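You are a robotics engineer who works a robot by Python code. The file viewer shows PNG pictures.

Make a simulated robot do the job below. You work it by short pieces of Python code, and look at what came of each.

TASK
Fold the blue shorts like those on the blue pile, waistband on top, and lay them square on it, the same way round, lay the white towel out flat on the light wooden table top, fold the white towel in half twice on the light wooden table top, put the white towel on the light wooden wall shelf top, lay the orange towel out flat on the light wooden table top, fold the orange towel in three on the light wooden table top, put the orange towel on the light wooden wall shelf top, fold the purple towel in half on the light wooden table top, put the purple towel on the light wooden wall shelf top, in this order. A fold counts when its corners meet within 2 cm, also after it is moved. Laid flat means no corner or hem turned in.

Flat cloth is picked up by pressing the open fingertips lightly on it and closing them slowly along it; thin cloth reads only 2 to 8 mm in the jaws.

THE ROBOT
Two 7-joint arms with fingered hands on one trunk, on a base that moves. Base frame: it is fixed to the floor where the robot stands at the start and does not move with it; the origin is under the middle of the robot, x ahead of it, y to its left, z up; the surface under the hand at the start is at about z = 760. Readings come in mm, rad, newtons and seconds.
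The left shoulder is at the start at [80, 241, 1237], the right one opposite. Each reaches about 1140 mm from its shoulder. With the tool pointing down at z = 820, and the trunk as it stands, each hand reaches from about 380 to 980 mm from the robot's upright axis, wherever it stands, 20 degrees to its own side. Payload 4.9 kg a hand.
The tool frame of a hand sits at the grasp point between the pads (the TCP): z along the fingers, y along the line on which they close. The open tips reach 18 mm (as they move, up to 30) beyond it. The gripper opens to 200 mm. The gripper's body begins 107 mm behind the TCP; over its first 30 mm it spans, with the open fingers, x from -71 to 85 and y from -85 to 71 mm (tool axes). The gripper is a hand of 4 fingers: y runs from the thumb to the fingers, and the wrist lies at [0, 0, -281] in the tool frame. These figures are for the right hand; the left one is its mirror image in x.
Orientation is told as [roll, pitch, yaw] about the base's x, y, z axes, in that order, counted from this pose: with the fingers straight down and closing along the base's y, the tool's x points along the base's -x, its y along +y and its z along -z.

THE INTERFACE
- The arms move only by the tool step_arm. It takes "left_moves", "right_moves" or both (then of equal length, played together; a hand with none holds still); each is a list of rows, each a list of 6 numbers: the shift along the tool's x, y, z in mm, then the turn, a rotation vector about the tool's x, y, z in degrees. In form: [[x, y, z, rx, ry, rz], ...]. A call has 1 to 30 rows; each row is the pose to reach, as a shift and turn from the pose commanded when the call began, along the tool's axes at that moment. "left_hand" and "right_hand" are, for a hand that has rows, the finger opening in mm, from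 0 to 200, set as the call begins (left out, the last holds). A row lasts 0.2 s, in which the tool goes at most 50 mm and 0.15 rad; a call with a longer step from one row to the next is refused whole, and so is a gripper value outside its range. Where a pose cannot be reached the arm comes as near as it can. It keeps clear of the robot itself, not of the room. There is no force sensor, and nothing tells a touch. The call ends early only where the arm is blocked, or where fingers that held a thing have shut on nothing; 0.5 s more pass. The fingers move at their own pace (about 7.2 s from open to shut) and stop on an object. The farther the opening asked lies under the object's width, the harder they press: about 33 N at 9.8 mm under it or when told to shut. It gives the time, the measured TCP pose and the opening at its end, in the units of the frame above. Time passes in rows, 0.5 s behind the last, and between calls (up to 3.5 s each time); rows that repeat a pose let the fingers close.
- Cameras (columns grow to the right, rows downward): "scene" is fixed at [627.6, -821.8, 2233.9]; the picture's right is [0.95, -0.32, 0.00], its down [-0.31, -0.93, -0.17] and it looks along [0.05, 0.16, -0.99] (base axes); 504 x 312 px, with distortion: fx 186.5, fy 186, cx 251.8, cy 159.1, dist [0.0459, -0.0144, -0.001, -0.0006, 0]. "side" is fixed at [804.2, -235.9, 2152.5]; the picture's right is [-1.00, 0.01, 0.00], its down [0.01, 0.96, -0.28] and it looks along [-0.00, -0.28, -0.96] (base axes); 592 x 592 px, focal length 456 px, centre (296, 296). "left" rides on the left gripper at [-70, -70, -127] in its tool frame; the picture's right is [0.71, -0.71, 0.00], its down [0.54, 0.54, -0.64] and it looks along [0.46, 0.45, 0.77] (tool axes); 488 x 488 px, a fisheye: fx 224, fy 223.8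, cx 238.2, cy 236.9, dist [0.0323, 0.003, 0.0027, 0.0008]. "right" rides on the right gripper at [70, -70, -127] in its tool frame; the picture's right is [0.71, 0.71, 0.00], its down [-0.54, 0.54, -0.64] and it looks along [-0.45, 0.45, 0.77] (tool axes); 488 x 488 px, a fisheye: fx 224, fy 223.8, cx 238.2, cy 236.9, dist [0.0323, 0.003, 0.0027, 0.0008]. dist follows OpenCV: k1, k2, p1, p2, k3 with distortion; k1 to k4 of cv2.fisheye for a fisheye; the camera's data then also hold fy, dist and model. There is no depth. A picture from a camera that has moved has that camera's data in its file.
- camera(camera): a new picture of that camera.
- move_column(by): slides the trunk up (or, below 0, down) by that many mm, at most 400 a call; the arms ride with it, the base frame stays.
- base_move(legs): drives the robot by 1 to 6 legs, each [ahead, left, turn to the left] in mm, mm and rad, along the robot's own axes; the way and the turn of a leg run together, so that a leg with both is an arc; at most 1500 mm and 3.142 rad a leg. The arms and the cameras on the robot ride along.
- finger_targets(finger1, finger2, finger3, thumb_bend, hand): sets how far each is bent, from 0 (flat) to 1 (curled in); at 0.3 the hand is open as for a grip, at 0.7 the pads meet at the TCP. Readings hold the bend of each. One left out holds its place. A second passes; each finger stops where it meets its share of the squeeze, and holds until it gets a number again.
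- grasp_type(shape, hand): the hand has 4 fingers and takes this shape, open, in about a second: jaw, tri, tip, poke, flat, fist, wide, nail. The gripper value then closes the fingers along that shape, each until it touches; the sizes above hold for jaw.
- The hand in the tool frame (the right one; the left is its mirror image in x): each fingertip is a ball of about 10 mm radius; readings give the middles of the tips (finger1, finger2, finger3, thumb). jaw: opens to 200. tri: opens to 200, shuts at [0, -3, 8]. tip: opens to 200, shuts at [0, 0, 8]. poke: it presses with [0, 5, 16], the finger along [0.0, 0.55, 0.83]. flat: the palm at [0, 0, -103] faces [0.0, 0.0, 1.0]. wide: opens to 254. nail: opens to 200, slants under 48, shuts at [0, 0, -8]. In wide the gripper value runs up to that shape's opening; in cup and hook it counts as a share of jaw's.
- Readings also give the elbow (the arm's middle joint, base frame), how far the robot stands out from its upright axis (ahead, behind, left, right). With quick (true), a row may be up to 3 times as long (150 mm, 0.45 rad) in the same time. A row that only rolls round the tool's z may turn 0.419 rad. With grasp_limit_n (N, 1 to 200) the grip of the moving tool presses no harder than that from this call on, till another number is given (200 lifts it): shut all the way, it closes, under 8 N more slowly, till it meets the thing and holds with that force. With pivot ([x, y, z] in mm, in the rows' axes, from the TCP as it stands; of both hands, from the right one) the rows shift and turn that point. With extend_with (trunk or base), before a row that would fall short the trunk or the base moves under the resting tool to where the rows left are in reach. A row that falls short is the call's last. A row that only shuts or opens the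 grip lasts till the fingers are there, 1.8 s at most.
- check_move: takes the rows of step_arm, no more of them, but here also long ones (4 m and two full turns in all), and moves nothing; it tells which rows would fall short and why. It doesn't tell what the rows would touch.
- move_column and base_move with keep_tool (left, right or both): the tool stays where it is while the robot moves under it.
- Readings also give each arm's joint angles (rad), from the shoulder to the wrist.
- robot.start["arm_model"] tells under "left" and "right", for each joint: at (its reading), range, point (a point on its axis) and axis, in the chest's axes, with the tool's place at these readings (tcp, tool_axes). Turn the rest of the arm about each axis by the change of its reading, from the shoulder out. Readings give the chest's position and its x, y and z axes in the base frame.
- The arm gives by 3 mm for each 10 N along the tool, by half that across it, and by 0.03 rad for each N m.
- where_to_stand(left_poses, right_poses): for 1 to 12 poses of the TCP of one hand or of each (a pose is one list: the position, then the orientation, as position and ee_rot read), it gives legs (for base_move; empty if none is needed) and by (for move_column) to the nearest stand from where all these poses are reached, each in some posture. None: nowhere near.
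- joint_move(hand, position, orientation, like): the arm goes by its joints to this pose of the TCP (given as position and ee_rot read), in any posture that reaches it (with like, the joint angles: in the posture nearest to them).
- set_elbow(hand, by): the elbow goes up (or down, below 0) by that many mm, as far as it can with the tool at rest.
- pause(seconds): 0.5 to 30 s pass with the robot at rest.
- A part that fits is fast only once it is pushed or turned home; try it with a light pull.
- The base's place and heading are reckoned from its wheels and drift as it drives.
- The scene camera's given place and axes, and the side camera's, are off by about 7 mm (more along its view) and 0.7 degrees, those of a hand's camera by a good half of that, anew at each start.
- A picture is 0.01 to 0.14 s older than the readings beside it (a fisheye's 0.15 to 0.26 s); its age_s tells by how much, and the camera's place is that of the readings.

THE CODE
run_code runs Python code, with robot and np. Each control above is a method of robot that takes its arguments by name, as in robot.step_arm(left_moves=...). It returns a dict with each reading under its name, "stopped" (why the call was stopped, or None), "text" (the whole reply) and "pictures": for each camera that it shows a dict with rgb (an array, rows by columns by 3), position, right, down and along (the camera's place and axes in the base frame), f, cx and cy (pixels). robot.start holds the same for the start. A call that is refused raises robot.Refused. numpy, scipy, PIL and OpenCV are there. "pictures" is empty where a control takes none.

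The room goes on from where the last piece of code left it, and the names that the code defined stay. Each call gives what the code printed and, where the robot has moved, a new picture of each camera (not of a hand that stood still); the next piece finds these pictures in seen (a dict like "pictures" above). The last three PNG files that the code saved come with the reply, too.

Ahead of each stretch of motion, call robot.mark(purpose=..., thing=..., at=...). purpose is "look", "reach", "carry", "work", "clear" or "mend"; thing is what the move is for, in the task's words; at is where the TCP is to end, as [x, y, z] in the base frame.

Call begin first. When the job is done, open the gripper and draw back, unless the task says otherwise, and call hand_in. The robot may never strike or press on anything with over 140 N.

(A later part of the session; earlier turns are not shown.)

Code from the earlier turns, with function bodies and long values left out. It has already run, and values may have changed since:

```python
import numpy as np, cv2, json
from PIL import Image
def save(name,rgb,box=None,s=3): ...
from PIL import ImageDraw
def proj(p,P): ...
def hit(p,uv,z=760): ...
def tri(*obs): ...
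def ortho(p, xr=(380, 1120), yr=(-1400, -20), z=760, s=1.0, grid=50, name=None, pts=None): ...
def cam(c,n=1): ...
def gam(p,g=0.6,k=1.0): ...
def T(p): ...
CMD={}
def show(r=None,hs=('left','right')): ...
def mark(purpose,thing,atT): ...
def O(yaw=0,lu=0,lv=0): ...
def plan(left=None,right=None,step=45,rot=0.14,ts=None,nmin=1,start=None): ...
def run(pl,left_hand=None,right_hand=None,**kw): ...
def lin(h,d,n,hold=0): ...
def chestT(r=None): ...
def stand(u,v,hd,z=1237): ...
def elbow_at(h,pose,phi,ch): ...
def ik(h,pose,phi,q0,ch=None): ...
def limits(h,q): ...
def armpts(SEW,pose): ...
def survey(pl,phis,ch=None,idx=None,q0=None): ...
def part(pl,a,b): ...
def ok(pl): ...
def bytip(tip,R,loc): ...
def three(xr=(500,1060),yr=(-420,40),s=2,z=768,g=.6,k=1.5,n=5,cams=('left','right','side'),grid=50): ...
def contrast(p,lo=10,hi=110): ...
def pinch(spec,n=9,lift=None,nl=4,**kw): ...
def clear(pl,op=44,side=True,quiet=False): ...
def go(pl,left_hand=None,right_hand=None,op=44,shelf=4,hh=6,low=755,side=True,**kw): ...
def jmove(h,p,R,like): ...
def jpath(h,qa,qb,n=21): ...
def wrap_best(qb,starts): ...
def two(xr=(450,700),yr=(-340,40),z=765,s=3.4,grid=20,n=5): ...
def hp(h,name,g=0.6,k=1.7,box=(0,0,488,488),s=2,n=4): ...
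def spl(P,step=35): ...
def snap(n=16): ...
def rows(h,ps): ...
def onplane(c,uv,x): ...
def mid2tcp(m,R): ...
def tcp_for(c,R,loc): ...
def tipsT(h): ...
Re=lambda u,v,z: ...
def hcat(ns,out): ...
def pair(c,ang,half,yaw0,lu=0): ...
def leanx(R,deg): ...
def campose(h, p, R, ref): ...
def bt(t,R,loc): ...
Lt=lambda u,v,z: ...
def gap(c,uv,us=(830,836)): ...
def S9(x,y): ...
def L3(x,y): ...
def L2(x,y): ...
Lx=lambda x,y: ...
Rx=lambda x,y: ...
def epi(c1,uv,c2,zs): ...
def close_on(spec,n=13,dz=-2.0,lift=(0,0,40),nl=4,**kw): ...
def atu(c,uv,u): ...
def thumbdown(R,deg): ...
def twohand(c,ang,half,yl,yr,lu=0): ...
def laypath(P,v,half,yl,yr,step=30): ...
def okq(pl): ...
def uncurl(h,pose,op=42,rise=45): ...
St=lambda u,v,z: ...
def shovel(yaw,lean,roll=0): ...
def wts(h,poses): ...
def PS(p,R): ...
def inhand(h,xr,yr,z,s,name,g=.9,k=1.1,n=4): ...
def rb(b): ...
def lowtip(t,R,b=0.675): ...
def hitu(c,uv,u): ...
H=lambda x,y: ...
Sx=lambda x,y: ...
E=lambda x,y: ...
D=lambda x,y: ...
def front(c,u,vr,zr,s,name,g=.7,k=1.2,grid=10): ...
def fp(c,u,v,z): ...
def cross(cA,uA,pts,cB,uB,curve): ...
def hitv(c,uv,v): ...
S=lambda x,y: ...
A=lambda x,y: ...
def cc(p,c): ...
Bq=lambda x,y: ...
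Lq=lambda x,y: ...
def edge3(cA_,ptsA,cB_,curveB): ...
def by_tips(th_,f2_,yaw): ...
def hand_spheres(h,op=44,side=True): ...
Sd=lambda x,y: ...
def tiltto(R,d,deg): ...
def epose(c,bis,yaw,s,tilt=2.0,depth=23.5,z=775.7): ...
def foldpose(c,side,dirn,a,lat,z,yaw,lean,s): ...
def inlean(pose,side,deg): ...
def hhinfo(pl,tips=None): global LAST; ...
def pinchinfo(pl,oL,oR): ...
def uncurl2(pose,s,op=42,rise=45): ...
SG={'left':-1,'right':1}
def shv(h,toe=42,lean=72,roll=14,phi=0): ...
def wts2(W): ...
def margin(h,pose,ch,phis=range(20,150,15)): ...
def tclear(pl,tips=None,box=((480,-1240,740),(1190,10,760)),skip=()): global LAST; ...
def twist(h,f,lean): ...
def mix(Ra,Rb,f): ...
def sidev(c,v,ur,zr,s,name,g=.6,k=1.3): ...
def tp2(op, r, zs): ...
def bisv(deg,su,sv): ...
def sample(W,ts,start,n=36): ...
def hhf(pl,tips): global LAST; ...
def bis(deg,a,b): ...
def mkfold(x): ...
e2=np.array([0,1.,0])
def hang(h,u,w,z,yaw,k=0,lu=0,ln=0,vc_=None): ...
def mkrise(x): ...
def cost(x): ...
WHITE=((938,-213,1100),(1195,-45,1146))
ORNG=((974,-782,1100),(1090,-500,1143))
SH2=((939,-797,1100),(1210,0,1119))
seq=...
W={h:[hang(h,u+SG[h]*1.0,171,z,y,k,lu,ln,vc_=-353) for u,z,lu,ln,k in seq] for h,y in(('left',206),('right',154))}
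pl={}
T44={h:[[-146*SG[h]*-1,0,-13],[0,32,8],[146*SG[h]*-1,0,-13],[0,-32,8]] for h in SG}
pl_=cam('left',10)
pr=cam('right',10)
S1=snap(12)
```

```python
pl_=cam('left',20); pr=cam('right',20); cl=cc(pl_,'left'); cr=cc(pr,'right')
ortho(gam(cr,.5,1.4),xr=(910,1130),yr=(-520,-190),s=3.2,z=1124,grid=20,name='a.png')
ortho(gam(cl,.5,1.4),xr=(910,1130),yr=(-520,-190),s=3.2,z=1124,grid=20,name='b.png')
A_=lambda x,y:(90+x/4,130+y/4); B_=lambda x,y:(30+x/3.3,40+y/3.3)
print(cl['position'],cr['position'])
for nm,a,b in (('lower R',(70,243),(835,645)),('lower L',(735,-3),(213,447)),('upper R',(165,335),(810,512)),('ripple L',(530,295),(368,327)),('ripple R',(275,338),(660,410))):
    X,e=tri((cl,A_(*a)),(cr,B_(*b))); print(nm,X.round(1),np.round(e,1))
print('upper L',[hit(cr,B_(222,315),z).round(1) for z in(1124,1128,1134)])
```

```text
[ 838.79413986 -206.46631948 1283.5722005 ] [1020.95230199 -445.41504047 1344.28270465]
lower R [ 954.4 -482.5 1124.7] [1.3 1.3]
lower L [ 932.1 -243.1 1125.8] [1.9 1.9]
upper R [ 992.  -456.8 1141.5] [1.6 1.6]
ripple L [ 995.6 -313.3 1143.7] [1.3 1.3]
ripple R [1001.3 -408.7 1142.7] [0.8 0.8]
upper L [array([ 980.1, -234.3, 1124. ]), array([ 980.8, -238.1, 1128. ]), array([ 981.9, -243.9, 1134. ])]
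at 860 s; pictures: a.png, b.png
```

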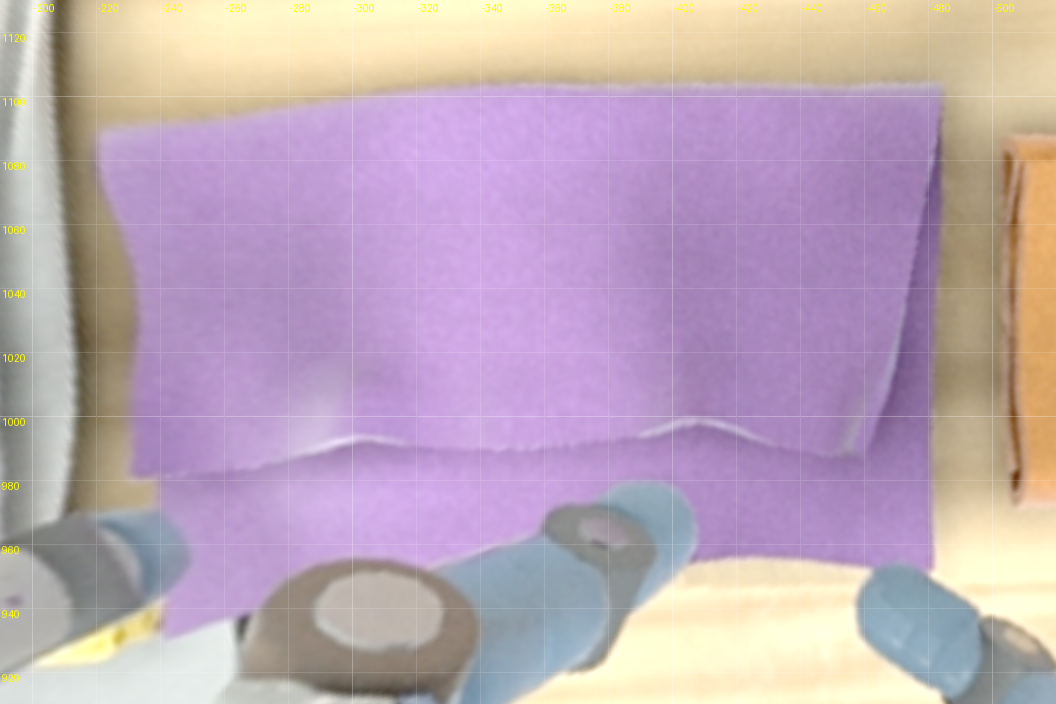

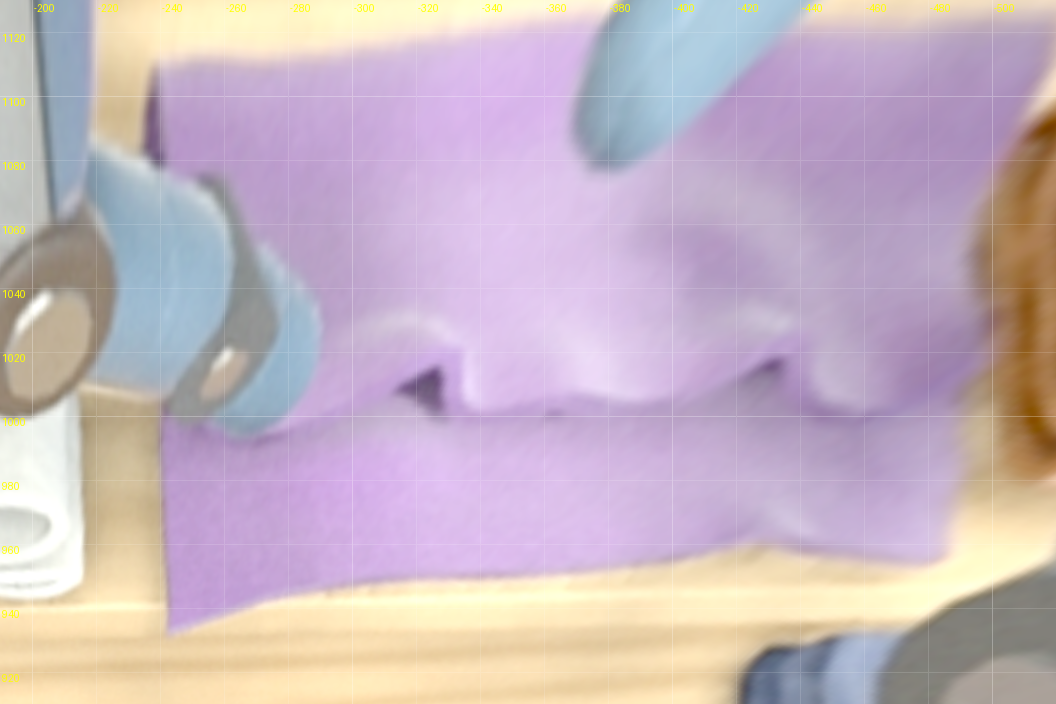

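```python
def tipsfor(r,rs=146,zs_=-13): return {'left':[[-rs,0,zs_],[0,r,8],[rs,0,zs_],[0,-r,8]],'right':[[rs,0,zs_],[0,r,8],[-rs,0,zs_],[0,-r,8]]}
C8=np.array([0,0,8.])
gL=np.array([1004,-314,1138.]); gR=np.array([998.5,-447,1138.3])
for yl,ll,yr,lr in((180,26,150,0),(180,30,150,4),(176,30,148,4),(184,30,152,6),(180,34,156,4)):
    RLg=tiltto(O(yl),O(yl)[:,0],ll); RRg=O(yr); RRg=tiltto(tiltto(RRg,RRg[:,0],lr),-RRg[:,1],2)
    p={'left':[bt(gL,RLg,C8)],'right':[bt(gR,RRg,C8)]}
    print((yl,ll,yr,lr),[hhinfo(p,t) for t in(tipsfor(31),tipsfor(11),tipsfor(11,116,6))],[[v[0] for v in tclear(p,t,box=b,skip=(12,13,26,27)).values()] for t in(tipsfor(31),tipsfor(11,116,6)) for b in(WHITE,ORNG,SH2)])
```

```text
(180, 26, 150, 0) [[(9, 29, 33)], [(9, 29, 33)], [(9, 29, 33)]] [[(41, 25), (165, 20)], [(120, 10), (21, 11)], [(43, 11), (30, 6)], [(48, 25), (171, 20)], [(124, 10), (-1, 6)], [(32, 6), (11, 6)]]
(180, 30, 150, 4) [[(5, 29, 33)], [(5, 29, 33)], [(5, 29, 33)]] [[(40, 25), (164, 20)], [(119, 10), (22, 11)], [(41, 11), (40, 6)], [(47, 25), (170, 20)], [(123, 10), (0, 6)], [(31, 6), (19, 6)]]
(176, 30, 148, 4) [[(8, 29, 33)], [(8, 29, 33)], [(8, 29, 33)]] [[(39, 25), (159, 20)], [(121, 10), (22, 11)], [(41, 11), (40, 6)], [(46, 25), (166, 20)], [(125, 10), (-2, 6)], [(31, 6), (19, 6)]]
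(184, 30, 152, 6) [[(-2, 30, 33)], [(-2, 30, 33)], [(-2, 30, 33)]] [[(41, 25), (169, 20)], [(118, 10), (22, 11)], [(41, 11), (45, 11)], [(48, 25), (174, 20)], [(121, 10), (4, 6)], [(31, 6), (23, 6)]]
(180, 34, 156, 4) [[(9, 29, 33)], [(9, 29, 33)], [(9, 29, 33)]] [[(39, 25), (173, 24)], [(119, 10), (21, 11)], [(40, 11), (40, 6)], [(46, 24), (176, 24)], [(122, 10), (6, 6)], [(30, 5), (19, 6)]]
at 860 s; pictures: none, as the robot has not moved
```

```python
RLg=tiltto(tiltto(O(179),O(179)[:,0],30),-e2,3); RRg=O(155); RRg=tiltto(tiltto(RRg,RRg[:,0],4),-RRg[:,1],3)
GL=bt(gL,RLg,C8); GR=bt(gR,RRg,C8); p={'left':[GL],'right':[GR]}
print([hhinfo(p,t) for t in(tipsfor(31),tipsfor(11,116,6))],[[v[0] for v in tclear(p,t,box=b,skip=(12,13,26,27)).values()] for t in(tipsfor(31),tipsfor(11,116,6)) for b in(WHITE,ORNG,SH2)])
pl=plan(left=[(GL[0]+[-8,8,44],mix(CMD['left'][1],RLg,.7)),(GL[0]+[0,0,24],RLg)],right=[(GR[0]+[-8,0,44],mix(CMD['right'][1],RRg,.7)),(GR[0]+[0,0,24],RRg)],step=16,rot=0.12)
print([x[0] for x in hhinfo(pl)])
mark('mend','purple towel',GR[0])
go(pl,side='now',hh=8); show()
pl_=cam('left',14); pr=cam('right',14); cl=cc(pl_,'left'); cr=cc(pr,'right')
def dots(p,c,name,box,s,pts):
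    I=Image.fromarray(gam(p,.5,1.35)['rgb']).crop(box); I=I.resize((int(I.width*s),int(I.height*s)),Image.LANCZOS); D_=ImageDraw.Draw(I)
    for q in pts:
        x,y=(proj(c,np.array(q,float))-box[:2])*s; D_.ellipse([x-4,y-4,x+4,y+4],outline=(255,0,0))
    I.save(name)
tg=[G_[0]+G_[1]@[0,sg*31,8]-[0,0,10] for G_ in(GL,GR) for sg in(1,-1)]; print(np.round(tg,1))
dots(pl_,cl,'a.png',(110,110,350,330),4,tg); dots(pr,cr,'b.png',(50,110,330,290),3.6,tg)
```

```text
[[(16, 30, 33)], [(16, 30, 33)]] [[(37, 25), (174, 24)], [(124, 10), (20, 11)], [(38, 25), (40, 6)], [(44, 24), (178, 24)], [(127, 10), (5, 6)], [(31, 6), (19, 6)]]
[27, 34, 29, 23, 19, 16]
rows 6 lshelf=33@5 lwall=70@4 llow=1103@5 rshelf=33@5 rwall=61@5 rlow=1157@5 hh=16@5
t 861.6 base T [ 130. -363.] 0.1 chest z 1239.3
left: T [ 998.6 -314.  1169.8] rpy [   3.3   29.8 -179.6] open 41.9 elbow [ 619.   37. 1341.] q [ 0.46  1.78 -1.42  1.49  1.34 -1.43 -0.52] err [-1.4 -0.4  0.9]
   tips [[-144.2, -0.7, -11.4], [0.6, 31.7, 7.6], [146.0, -0.4, -13.5], [0.3, -31.3, 7.3]] [0.0, 0.62, 0.0, 0.62]
right: T [ 996.8 -448.3 1171.6] rpy [ -2.9   4.  154.8] open 42.2 elbow [ 641. -687. 1343.] q [ 0.29  1.79 -1.39  0.98 -1.54  1.76 -0.41] err [-1.  -1.1  1.3]
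   tips [[146.2, -0.3, -13.4], [-1.0, 30.4, 8.0], [-143.1, -0.3, -11.4], [0.1, -30.8, 8.3]] [0.0, 0.62, 0.0, 0.62]
[[1003.5 -345.  1129.6]
 [1004.5 -283.  1126.4]
 [ 985.4 -475.1 1126.7]
 [1011.6 -418.9 1129.9]]
at 862 s; pictures: scene, right, left, side, a.png, b.png
```

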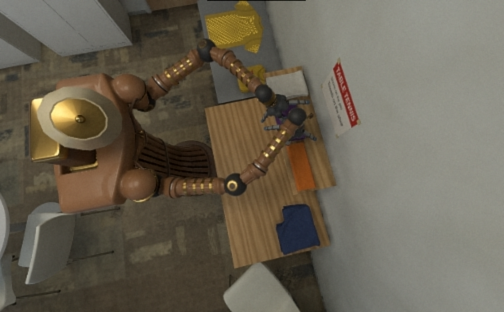

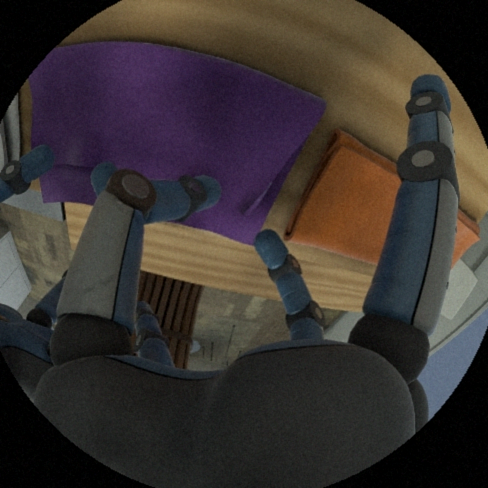

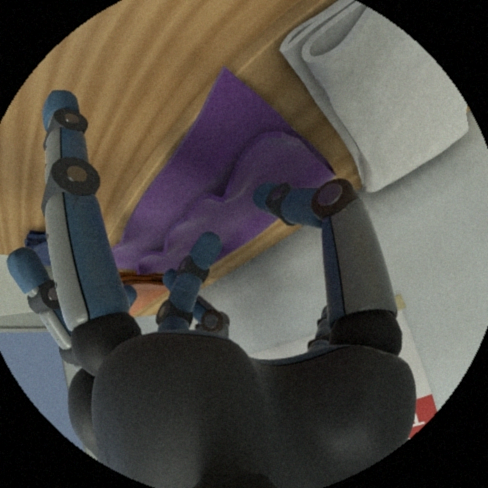

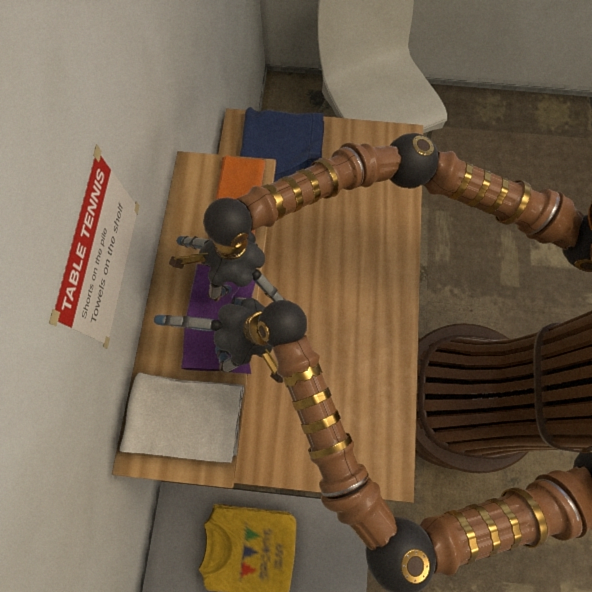

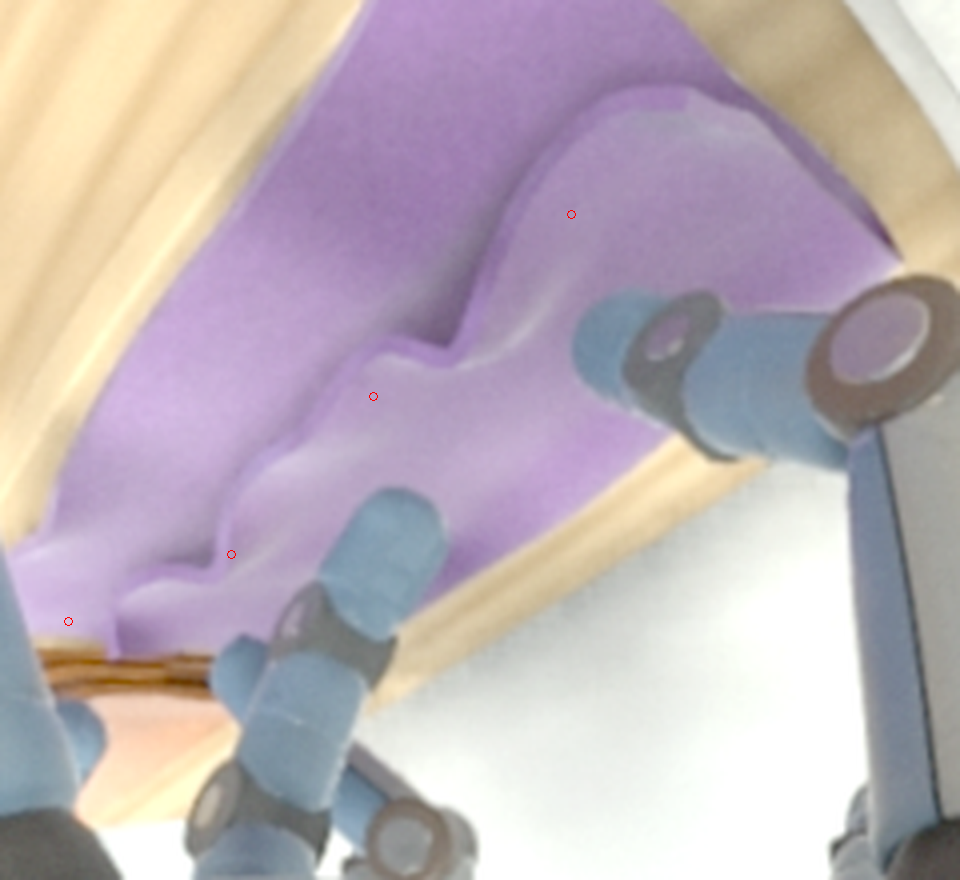

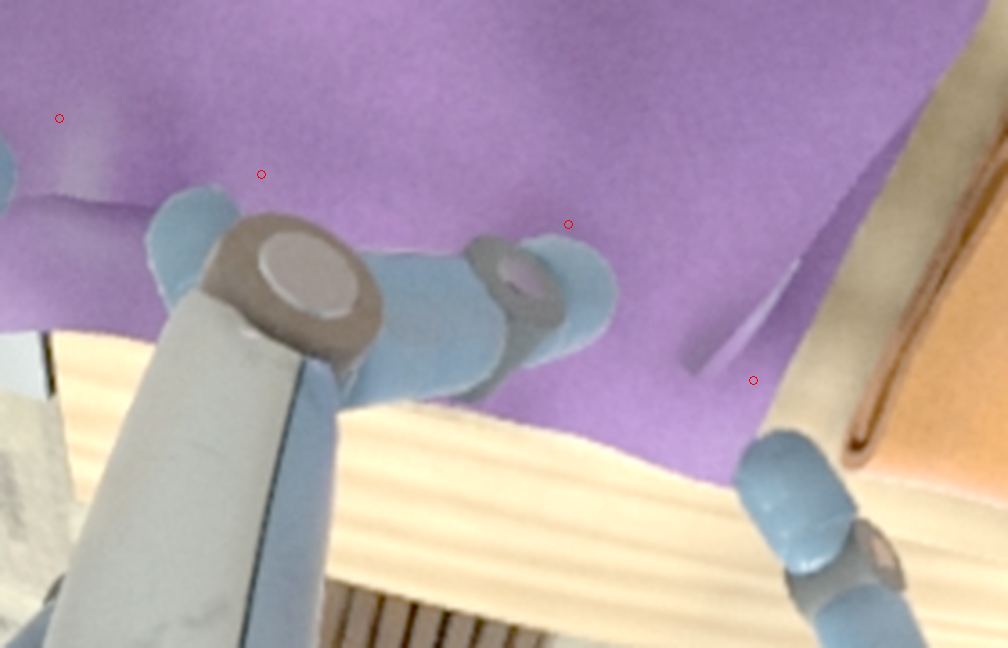

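```python
import inspect
import linecache,re
ks=sorted([k for k in linecache.cache if re.fullmatch(r'code\d+',k)],key=lambda s:int(s[4:]))
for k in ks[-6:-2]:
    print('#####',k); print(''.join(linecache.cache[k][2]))
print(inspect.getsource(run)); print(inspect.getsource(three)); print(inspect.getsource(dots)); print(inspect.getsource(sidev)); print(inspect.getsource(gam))
show()
cl=cc(cam('left',8),'left'); cr=cc(cam('right',8),'right'); cs=snap(12)
save('l.png',gam(cl,0.7,1.0)['rgb'],None,2); save('r.png',gam(cr,0.7,1.0)['rgb'],None,2)
ortho(gam(cs,0.7,1.0),(880,1180),(-560,-160),1125,2.5,50,'s.png');
```

```text
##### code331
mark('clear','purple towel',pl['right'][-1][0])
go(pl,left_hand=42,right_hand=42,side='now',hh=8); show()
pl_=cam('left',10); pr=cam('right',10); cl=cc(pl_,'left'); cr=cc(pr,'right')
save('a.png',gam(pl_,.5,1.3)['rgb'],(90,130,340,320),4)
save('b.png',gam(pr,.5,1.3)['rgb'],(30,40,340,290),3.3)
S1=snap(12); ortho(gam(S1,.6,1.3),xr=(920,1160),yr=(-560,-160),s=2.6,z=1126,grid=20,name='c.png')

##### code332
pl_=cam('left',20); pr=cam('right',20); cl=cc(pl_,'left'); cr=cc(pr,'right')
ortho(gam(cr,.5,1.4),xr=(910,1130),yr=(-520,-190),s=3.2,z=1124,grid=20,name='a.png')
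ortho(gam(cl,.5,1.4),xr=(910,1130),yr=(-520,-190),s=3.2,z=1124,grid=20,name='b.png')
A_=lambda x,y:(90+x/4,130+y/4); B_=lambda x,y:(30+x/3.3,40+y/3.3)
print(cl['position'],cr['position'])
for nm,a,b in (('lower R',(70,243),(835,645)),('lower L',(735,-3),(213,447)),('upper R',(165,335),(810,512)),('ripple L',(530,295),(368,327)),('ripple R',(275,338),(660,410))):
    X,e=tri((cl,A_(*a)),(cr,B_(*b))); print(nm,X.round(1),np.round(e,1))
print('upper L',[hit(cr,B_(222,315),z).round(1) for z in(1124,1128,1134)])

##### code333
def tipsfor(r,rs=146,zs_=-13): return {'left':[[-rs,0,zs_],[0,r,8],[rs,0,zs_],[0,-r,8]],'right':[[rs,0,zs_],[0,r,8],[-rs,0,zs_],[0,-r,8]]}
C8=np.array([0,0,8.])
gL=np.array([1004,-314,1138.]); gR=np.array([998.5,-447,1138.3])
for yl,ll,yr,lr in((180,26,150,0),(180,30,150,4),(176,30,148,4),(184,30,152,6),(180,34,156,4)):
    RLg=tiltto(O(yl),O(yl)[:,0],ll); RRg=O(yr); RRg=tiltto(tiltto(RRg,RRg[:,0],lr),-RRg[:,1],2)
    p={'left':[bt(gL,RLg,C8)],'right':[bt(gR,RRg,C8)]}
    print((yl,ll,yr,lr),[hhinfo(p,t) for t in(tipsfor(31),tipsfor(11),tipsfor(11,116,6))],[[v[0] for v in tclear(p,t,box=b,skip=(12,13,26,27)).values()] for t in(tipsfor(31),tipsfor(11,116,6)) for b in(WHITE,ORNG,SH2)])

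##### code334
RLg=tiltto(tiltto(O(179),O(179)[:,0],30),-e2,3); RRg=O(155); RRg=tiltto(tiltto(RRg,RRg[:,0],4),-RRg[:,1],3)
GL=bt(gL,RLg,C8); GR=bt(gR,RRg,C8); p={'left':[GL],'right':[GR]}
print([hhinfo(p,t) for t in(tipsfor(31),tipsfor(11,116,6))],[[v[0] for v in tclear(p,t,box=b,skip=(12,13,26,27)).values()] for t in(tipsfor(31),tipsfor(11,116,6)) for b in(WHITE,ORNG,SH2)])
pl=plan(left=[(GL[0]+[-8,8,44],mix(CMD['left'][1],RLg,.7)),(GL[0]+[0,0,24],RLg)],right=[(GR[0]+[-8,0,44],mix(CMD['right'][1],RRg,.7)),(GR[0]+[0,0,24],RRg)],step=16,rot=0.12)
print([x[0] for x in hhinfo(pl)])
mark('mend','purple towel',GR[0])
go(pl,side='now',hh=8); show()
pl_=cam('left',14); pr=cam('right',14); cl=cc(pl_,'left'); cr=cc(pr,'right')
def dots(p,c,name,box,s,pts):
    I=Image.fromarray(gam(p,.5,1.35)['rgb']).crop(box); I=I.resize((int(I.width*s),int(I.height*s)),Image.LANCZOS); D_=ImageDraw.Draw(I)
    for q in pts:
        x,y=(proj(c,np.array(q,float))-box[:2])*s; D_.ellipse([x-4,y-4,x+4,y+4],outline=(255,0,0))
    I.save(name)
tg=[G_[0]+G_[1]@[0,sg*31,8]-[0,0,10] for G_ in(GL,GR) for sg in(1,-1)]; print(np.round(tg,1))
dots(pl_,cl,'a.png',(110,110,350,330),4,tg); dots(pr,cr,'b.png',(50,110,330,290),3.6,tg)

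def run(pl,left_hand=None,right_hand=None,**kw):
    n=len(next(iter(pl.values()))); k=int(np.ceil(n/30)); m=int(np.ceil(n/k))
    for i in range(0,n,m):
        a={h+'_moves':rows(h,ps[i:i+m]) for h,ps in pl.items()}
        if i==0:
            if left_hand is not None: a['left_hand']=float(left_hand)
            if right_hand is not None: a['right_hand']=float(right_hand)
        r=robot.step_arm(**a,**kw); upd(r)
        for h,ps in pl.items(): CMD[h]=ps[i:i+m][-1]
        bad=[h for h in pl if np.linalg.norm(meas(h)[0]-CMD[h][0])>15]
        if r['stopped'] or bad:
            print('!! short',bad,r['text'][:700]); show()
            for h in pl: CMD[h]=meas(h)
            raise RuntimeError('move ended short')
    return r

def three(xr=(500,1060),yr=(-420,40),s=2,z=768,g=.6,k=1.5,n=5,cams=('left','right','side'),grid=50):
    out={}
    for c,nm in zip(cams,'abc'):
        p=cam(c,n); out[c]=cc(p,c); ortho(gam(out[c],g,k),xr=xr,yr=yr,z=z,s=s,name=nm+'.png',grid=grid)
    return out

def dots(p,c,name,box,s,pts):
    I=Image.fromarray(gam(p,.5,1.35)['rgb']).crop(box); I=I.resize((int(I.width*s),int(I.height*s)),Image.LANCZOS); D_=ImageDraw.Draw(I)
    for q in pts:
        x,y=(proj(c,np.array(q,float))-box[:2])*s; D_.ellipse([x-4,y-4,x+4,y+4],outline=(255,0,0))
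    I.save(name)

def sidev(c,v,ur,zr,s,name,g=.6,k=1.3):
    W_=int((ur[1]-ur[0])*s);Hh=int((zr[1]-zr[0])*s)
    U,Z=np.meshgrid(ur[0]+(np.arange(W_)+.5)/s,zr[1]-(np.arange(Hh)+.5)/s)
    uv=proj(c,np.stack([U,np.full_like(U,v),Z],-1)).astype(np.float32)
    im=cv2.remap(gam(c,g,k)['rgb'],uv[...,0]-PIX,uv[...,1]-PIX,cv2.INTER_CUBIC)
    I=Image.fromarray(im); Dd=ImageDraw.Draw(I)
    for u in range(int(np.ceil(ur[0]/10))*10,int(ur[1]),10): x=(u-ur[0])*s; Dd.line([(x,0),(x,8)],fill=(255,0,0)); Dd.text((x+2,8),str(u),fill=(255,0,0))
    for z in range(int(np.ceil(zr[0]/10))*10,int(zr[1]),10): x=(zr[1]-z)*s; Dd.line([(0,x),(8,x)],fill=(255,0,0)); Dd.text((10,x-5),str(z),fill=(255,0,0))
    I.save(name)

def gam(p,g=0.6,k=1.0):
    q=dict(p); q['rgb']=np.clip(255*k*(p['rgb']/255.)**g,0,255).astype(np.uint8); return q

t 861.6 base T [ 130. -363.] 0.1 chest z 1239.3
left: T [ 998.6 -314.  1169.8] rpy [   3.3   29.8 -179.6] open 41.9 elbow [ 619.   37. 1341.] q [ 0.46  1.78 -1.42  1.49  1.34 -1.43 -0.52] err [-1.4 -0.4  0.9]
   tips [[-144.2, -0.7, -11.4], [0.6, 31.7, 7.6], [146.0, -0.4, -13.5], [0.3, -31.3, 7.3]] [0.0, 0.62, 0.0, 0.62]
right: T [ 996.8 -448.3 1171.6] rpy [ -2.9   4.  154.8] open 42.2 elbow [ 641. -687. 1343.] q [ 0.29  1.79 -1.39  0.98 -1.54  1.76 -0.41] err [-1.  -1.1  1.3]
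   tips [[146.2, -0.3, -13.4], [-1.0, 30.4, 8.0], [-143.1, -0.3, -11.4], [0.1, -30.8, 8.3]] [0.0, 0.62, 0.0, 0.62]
at 862 s; pictures: l.png, r.png, s.png
```

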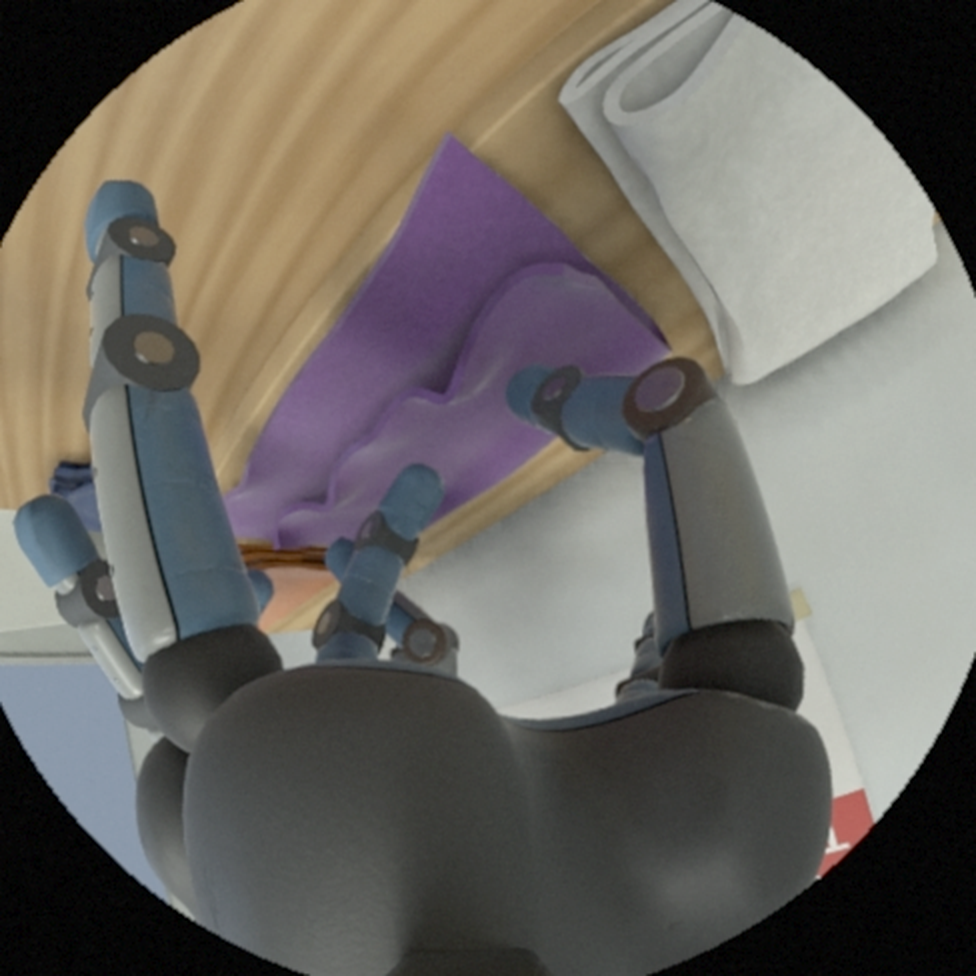

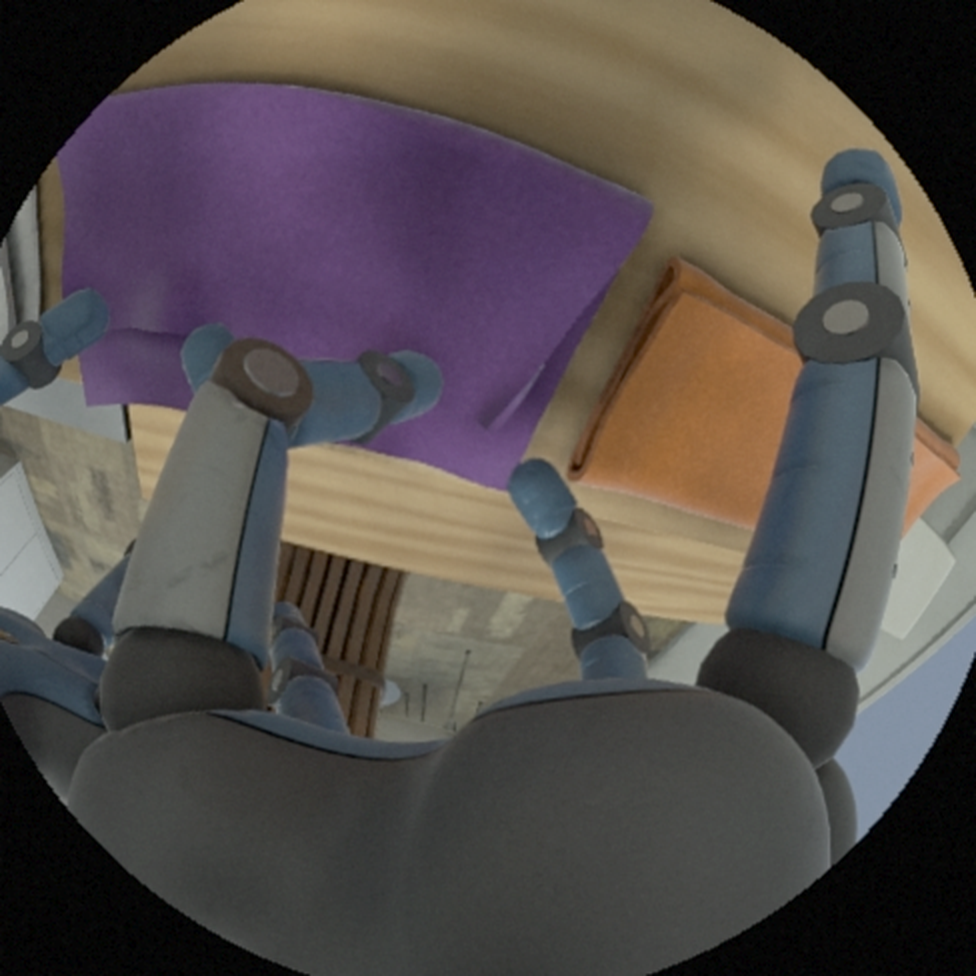

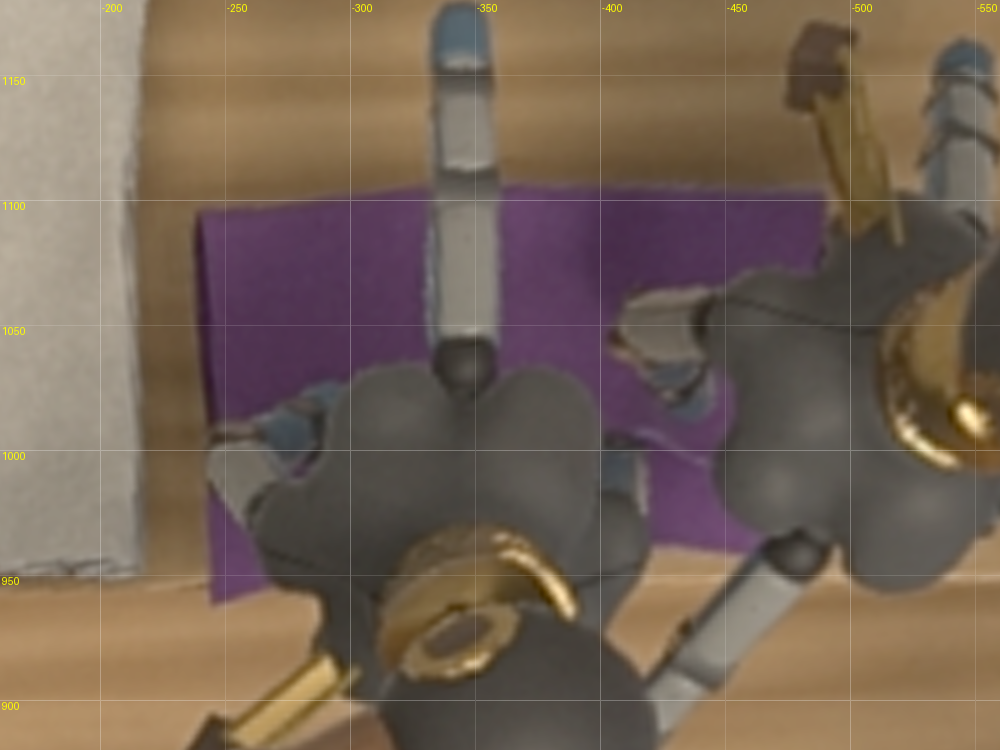

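```python
mark('mend','purple towel',GR[0])
pl=plan(left=[(GL[0]+[1,0,-1],RLg)],right=[(GR[0]+[1,0.5,-1],RRg)],step=10)
run(pl); show()
print(tipsT('left'),tipsT('right'))
pl_=cam('left',10); pr=cam('right',10); cl=cc(pl_,'left'); cr=cc(pr,'right')
save('a.png',gam(pl_,.5,1.3)['rgb'],(90,100,340,320),4)
save('b.png',gam(pr,.5,1.3)['rgb'],(60,80,340,300),3.5)
```

```text
t 862.7 base T [ 130. -363.] 0.2 chest z 1239.5
left: T [1000.1 -313.6 1146. ] rpy [   3.3   29.8 -179.6] open 41.9 elbow [ 619.   39. 1331.] q [ 0.46  1.76 -1.45  1.51  1.32 -1.4  -0.5 ] err [-0.9 -0.1  2.1]
   tips [[-144.2, -0.7, -11.4], [0.6, 31.7, 7.6], [146.0, -0.4, -13.5], [0.3, -31.3, 7.3]] [0.0, 0.62, 0.0, 0.61]
right: T [ 998.6 -447.3 1146.2] rpy [ -2.9   4.1 154.8] open 42.2 elbow [ 643. -692. 1330.] q [ 0.3   1.76 -1.4   1.01 -1.55  1.73 -0.4 ] err [-0.2 -0.6  0.9]
   tips [[146.2, -0.3, -13.4], [-1.0, 30.4, 8.0], [-143.1, -0.3, -11.4], [0.1, -30.8, 8.3]] [0.0, 0.62, 0.0, 0.62]
[[ 869.3 -313.1 1084.2]
 [1003.7 -345.7 1141.3]
 [1120.1 -311.7 1230.2]
 [1004.7 -282.8 1138.3]] [[1129.5 -509.4 1170.1]
 [ 985.6 -474.2 1136.6]
 [ 868.7 -386.3 1147.3]
 [1012.5 -419.3 1139.5]]
at 863 s; pictures: scene, right, left, side, a.png, b.png
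```

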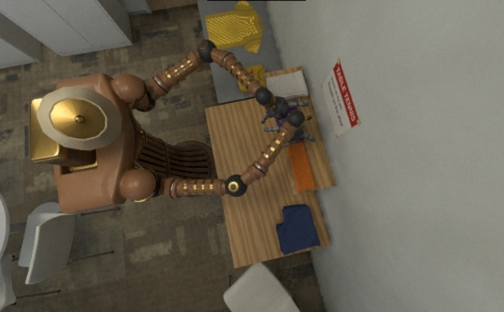

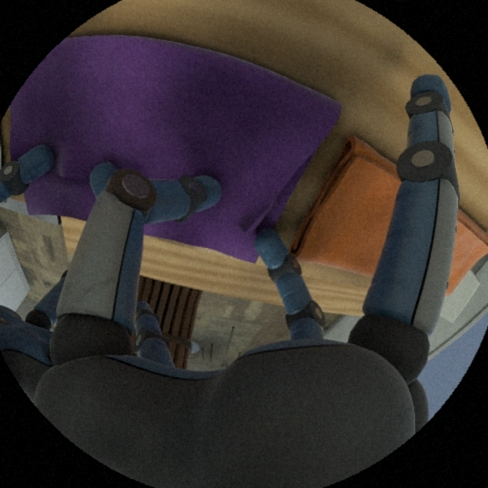

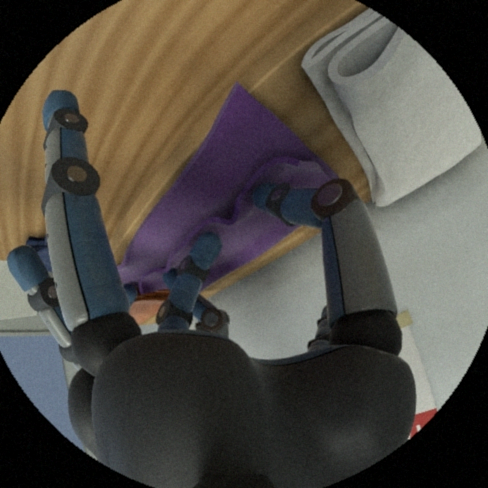

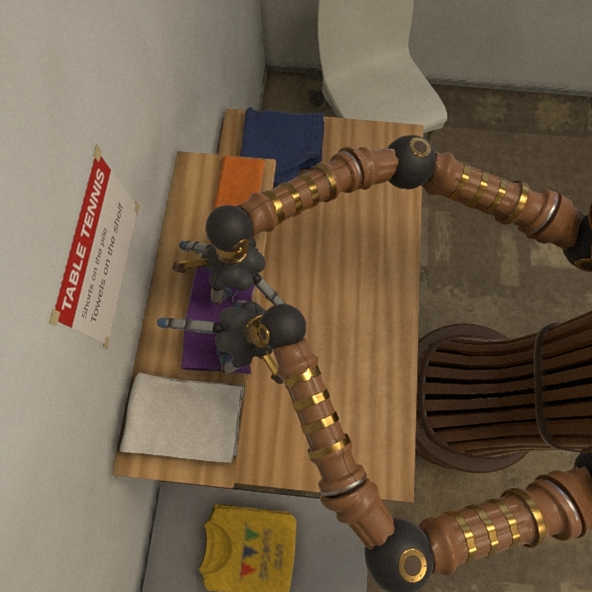

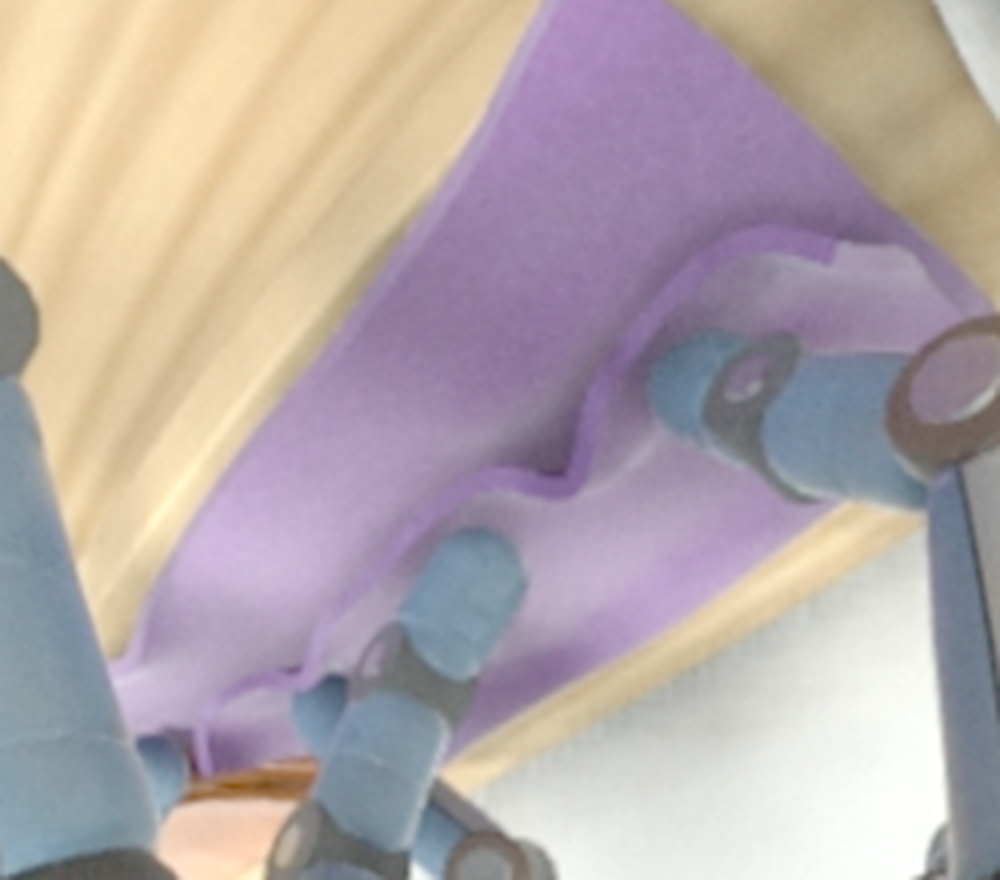

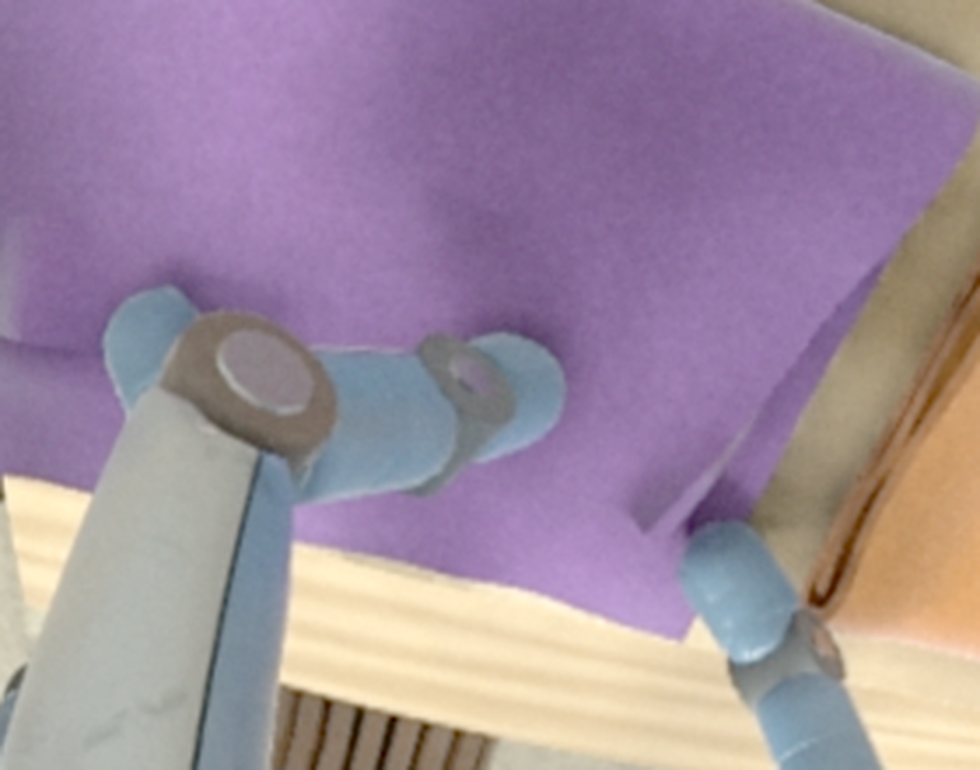

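```python
close_on({'left':(0,0,0),'right':(4,-2,0)},n=12,dz=-0.5,lift={'left':(-3,0,14),'right':(-2,-1,14)},nl=3); show()
print(tipsT('left'),tipsT('right'))
pl_=cam('left',10); pr=cam('right',10); cl=cc(pl_,'left'); cr=cc(pr,'right')
save('a.png',gam(pl_,.5,1.3)['rgb'],(90,70,340,320),4)
save('b.png',gam(pr,.5,1.3)['rgb'],(10,30,360,300),3)
```

```text
t 868.0 base T [ 130. -363.] 0.2 chest z 1239.4
left: T [ 997.4 -313.7 1157.4] rpy [   3.5   29.7 -179.5] open 0.0 elbow [ 618.   40. 1335.] q [ 0.46  1.77 -1.43  1.51  1.34 -1.41 -0.51] err [-0.6 -0.2  0.2]
   tips [[-126.0, -0.4, 1.1], [0.3, 11.8, 10.3], [115.0, 0.2, 6.3], [-0.1, -9.3, 9.4]] [0.18, 0.68, 0.26, 0.7]
right: T [1000.5 -450.4 1159.3] rpy [ -3.    4.  154.8] open 0.0 elbow [ 642. -689. 1337.] q [ 0.29  1.77 -1.4   0.99 -1.54  1.74 -0.42] err [-0.4 -0.7  0.8]
   tips [[115.9, 0.2, 5.3], [-2.1, 9.8, 11.4], [-116.5, -0.1, 5.3], [-0.1, -2.5, 10.3]] [0.26, 0.67, 0.26, 0.7]
[[ 888.5 -314.3 1094. ]
 [1002.5 -326.1 1149.2]
 [1100.4 -313.5 1208.9]
 [1002.2 -305.  1148.7]] [[1105.4 -499.8 1162.1]
 [ 995.4 -458.2 1147.3]
 [ 895.8 -400.6 1145.9]
 [1002.3 -447.9 1149.2]]
at 868 s; pictures: scene, right, left, side, a.png, b.png
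```

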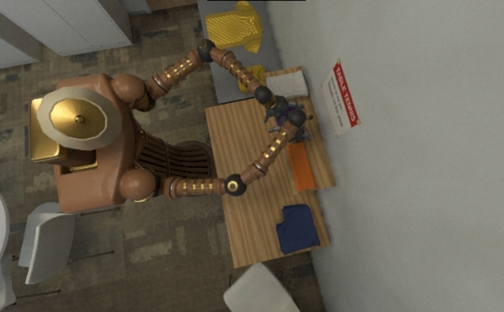

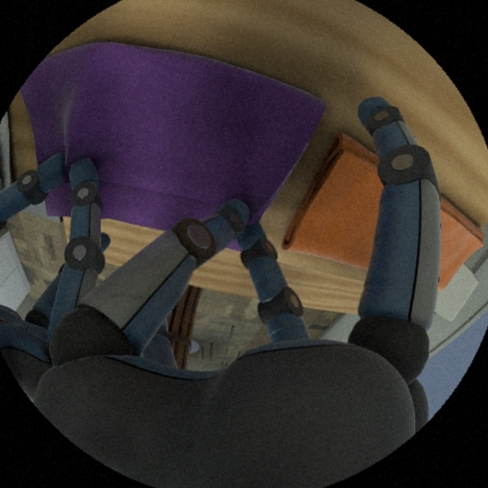

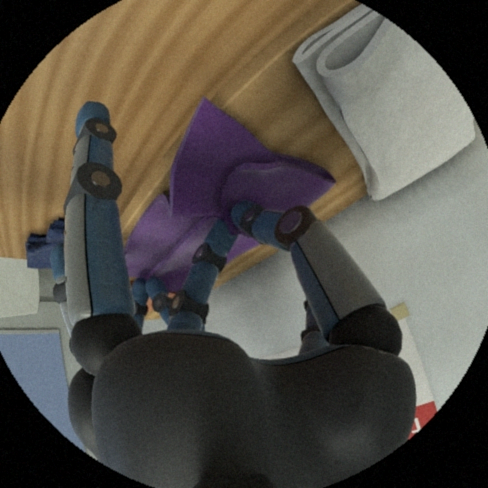

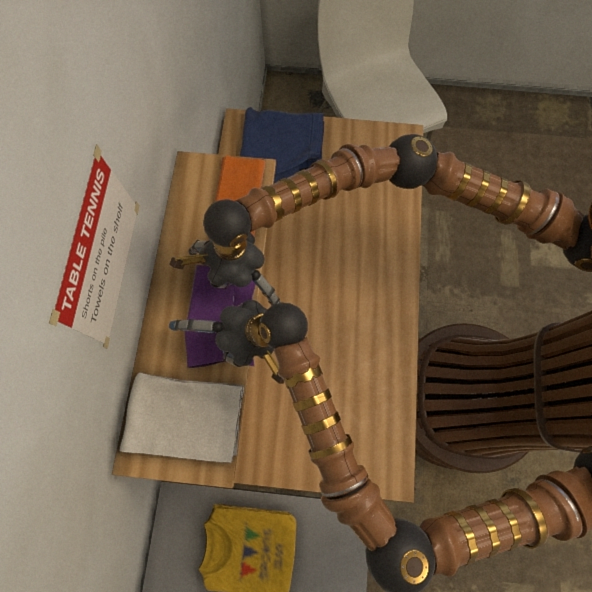

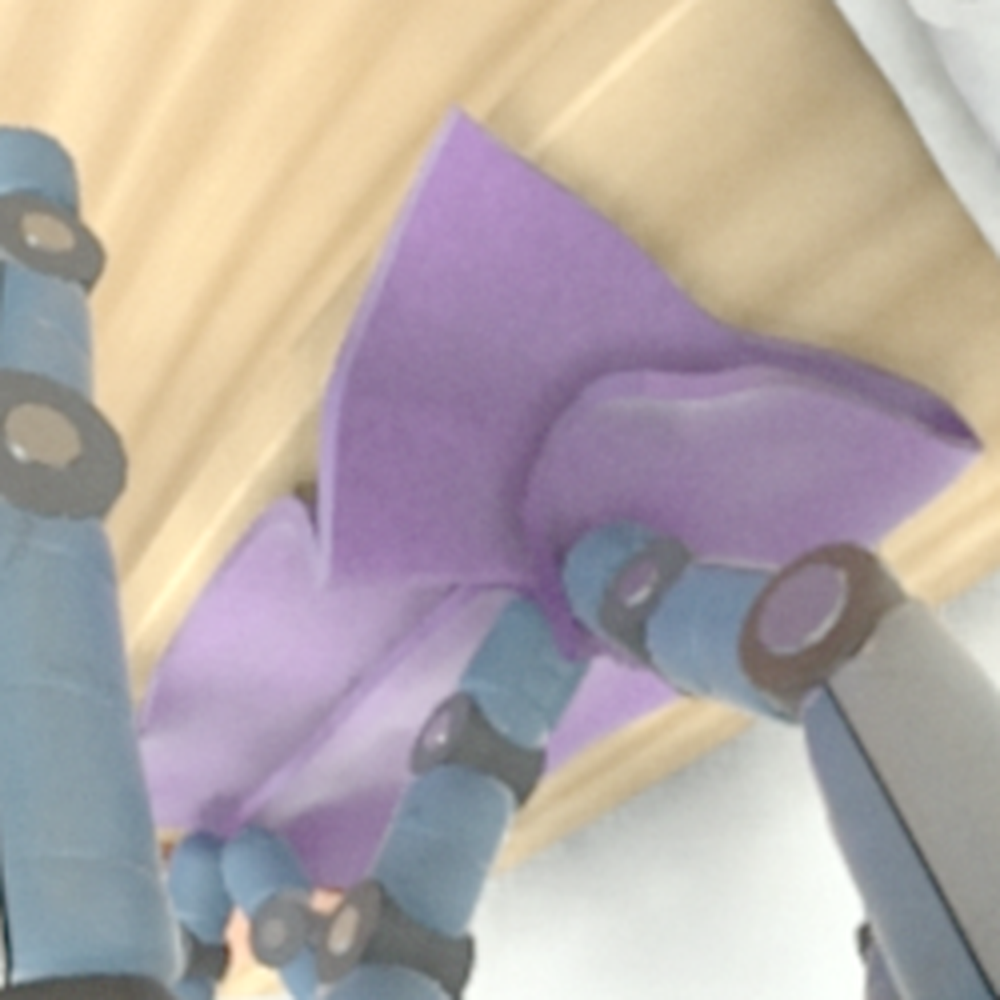

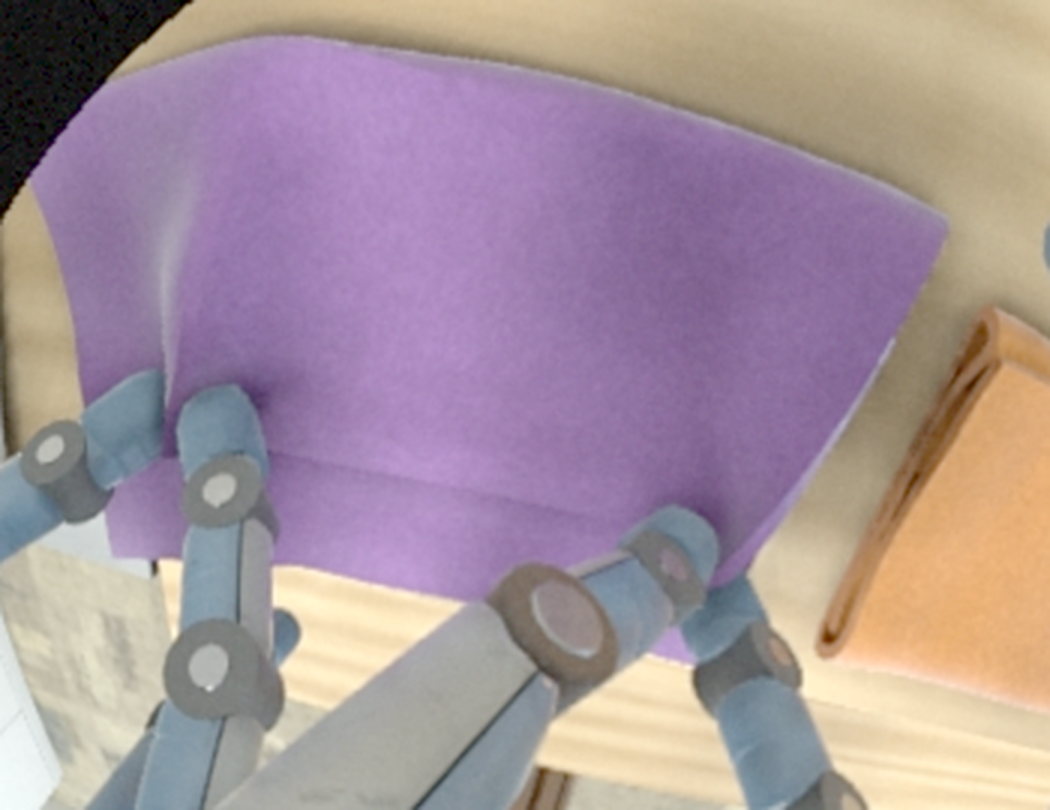

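```python
pl_=cam('left',24); pr=cam('right',24); cl=cc(pl_,'left'); cr=cc(pr,'right')
save('a.png',gam(pl_,.6,1.5)['rgb'],(150,160,280,270),8)
save('b.png',gam(pr,.6,1.5)['rgb'],(10,110,170,250),6)
cs=snap(12); ortho(gam(cs,0.6,1.3),(880,1180),(-560,-160),1125,2.5,20,'c.png');
```

```text
at 868 s; pictures: a.png, b.png, c.png
```

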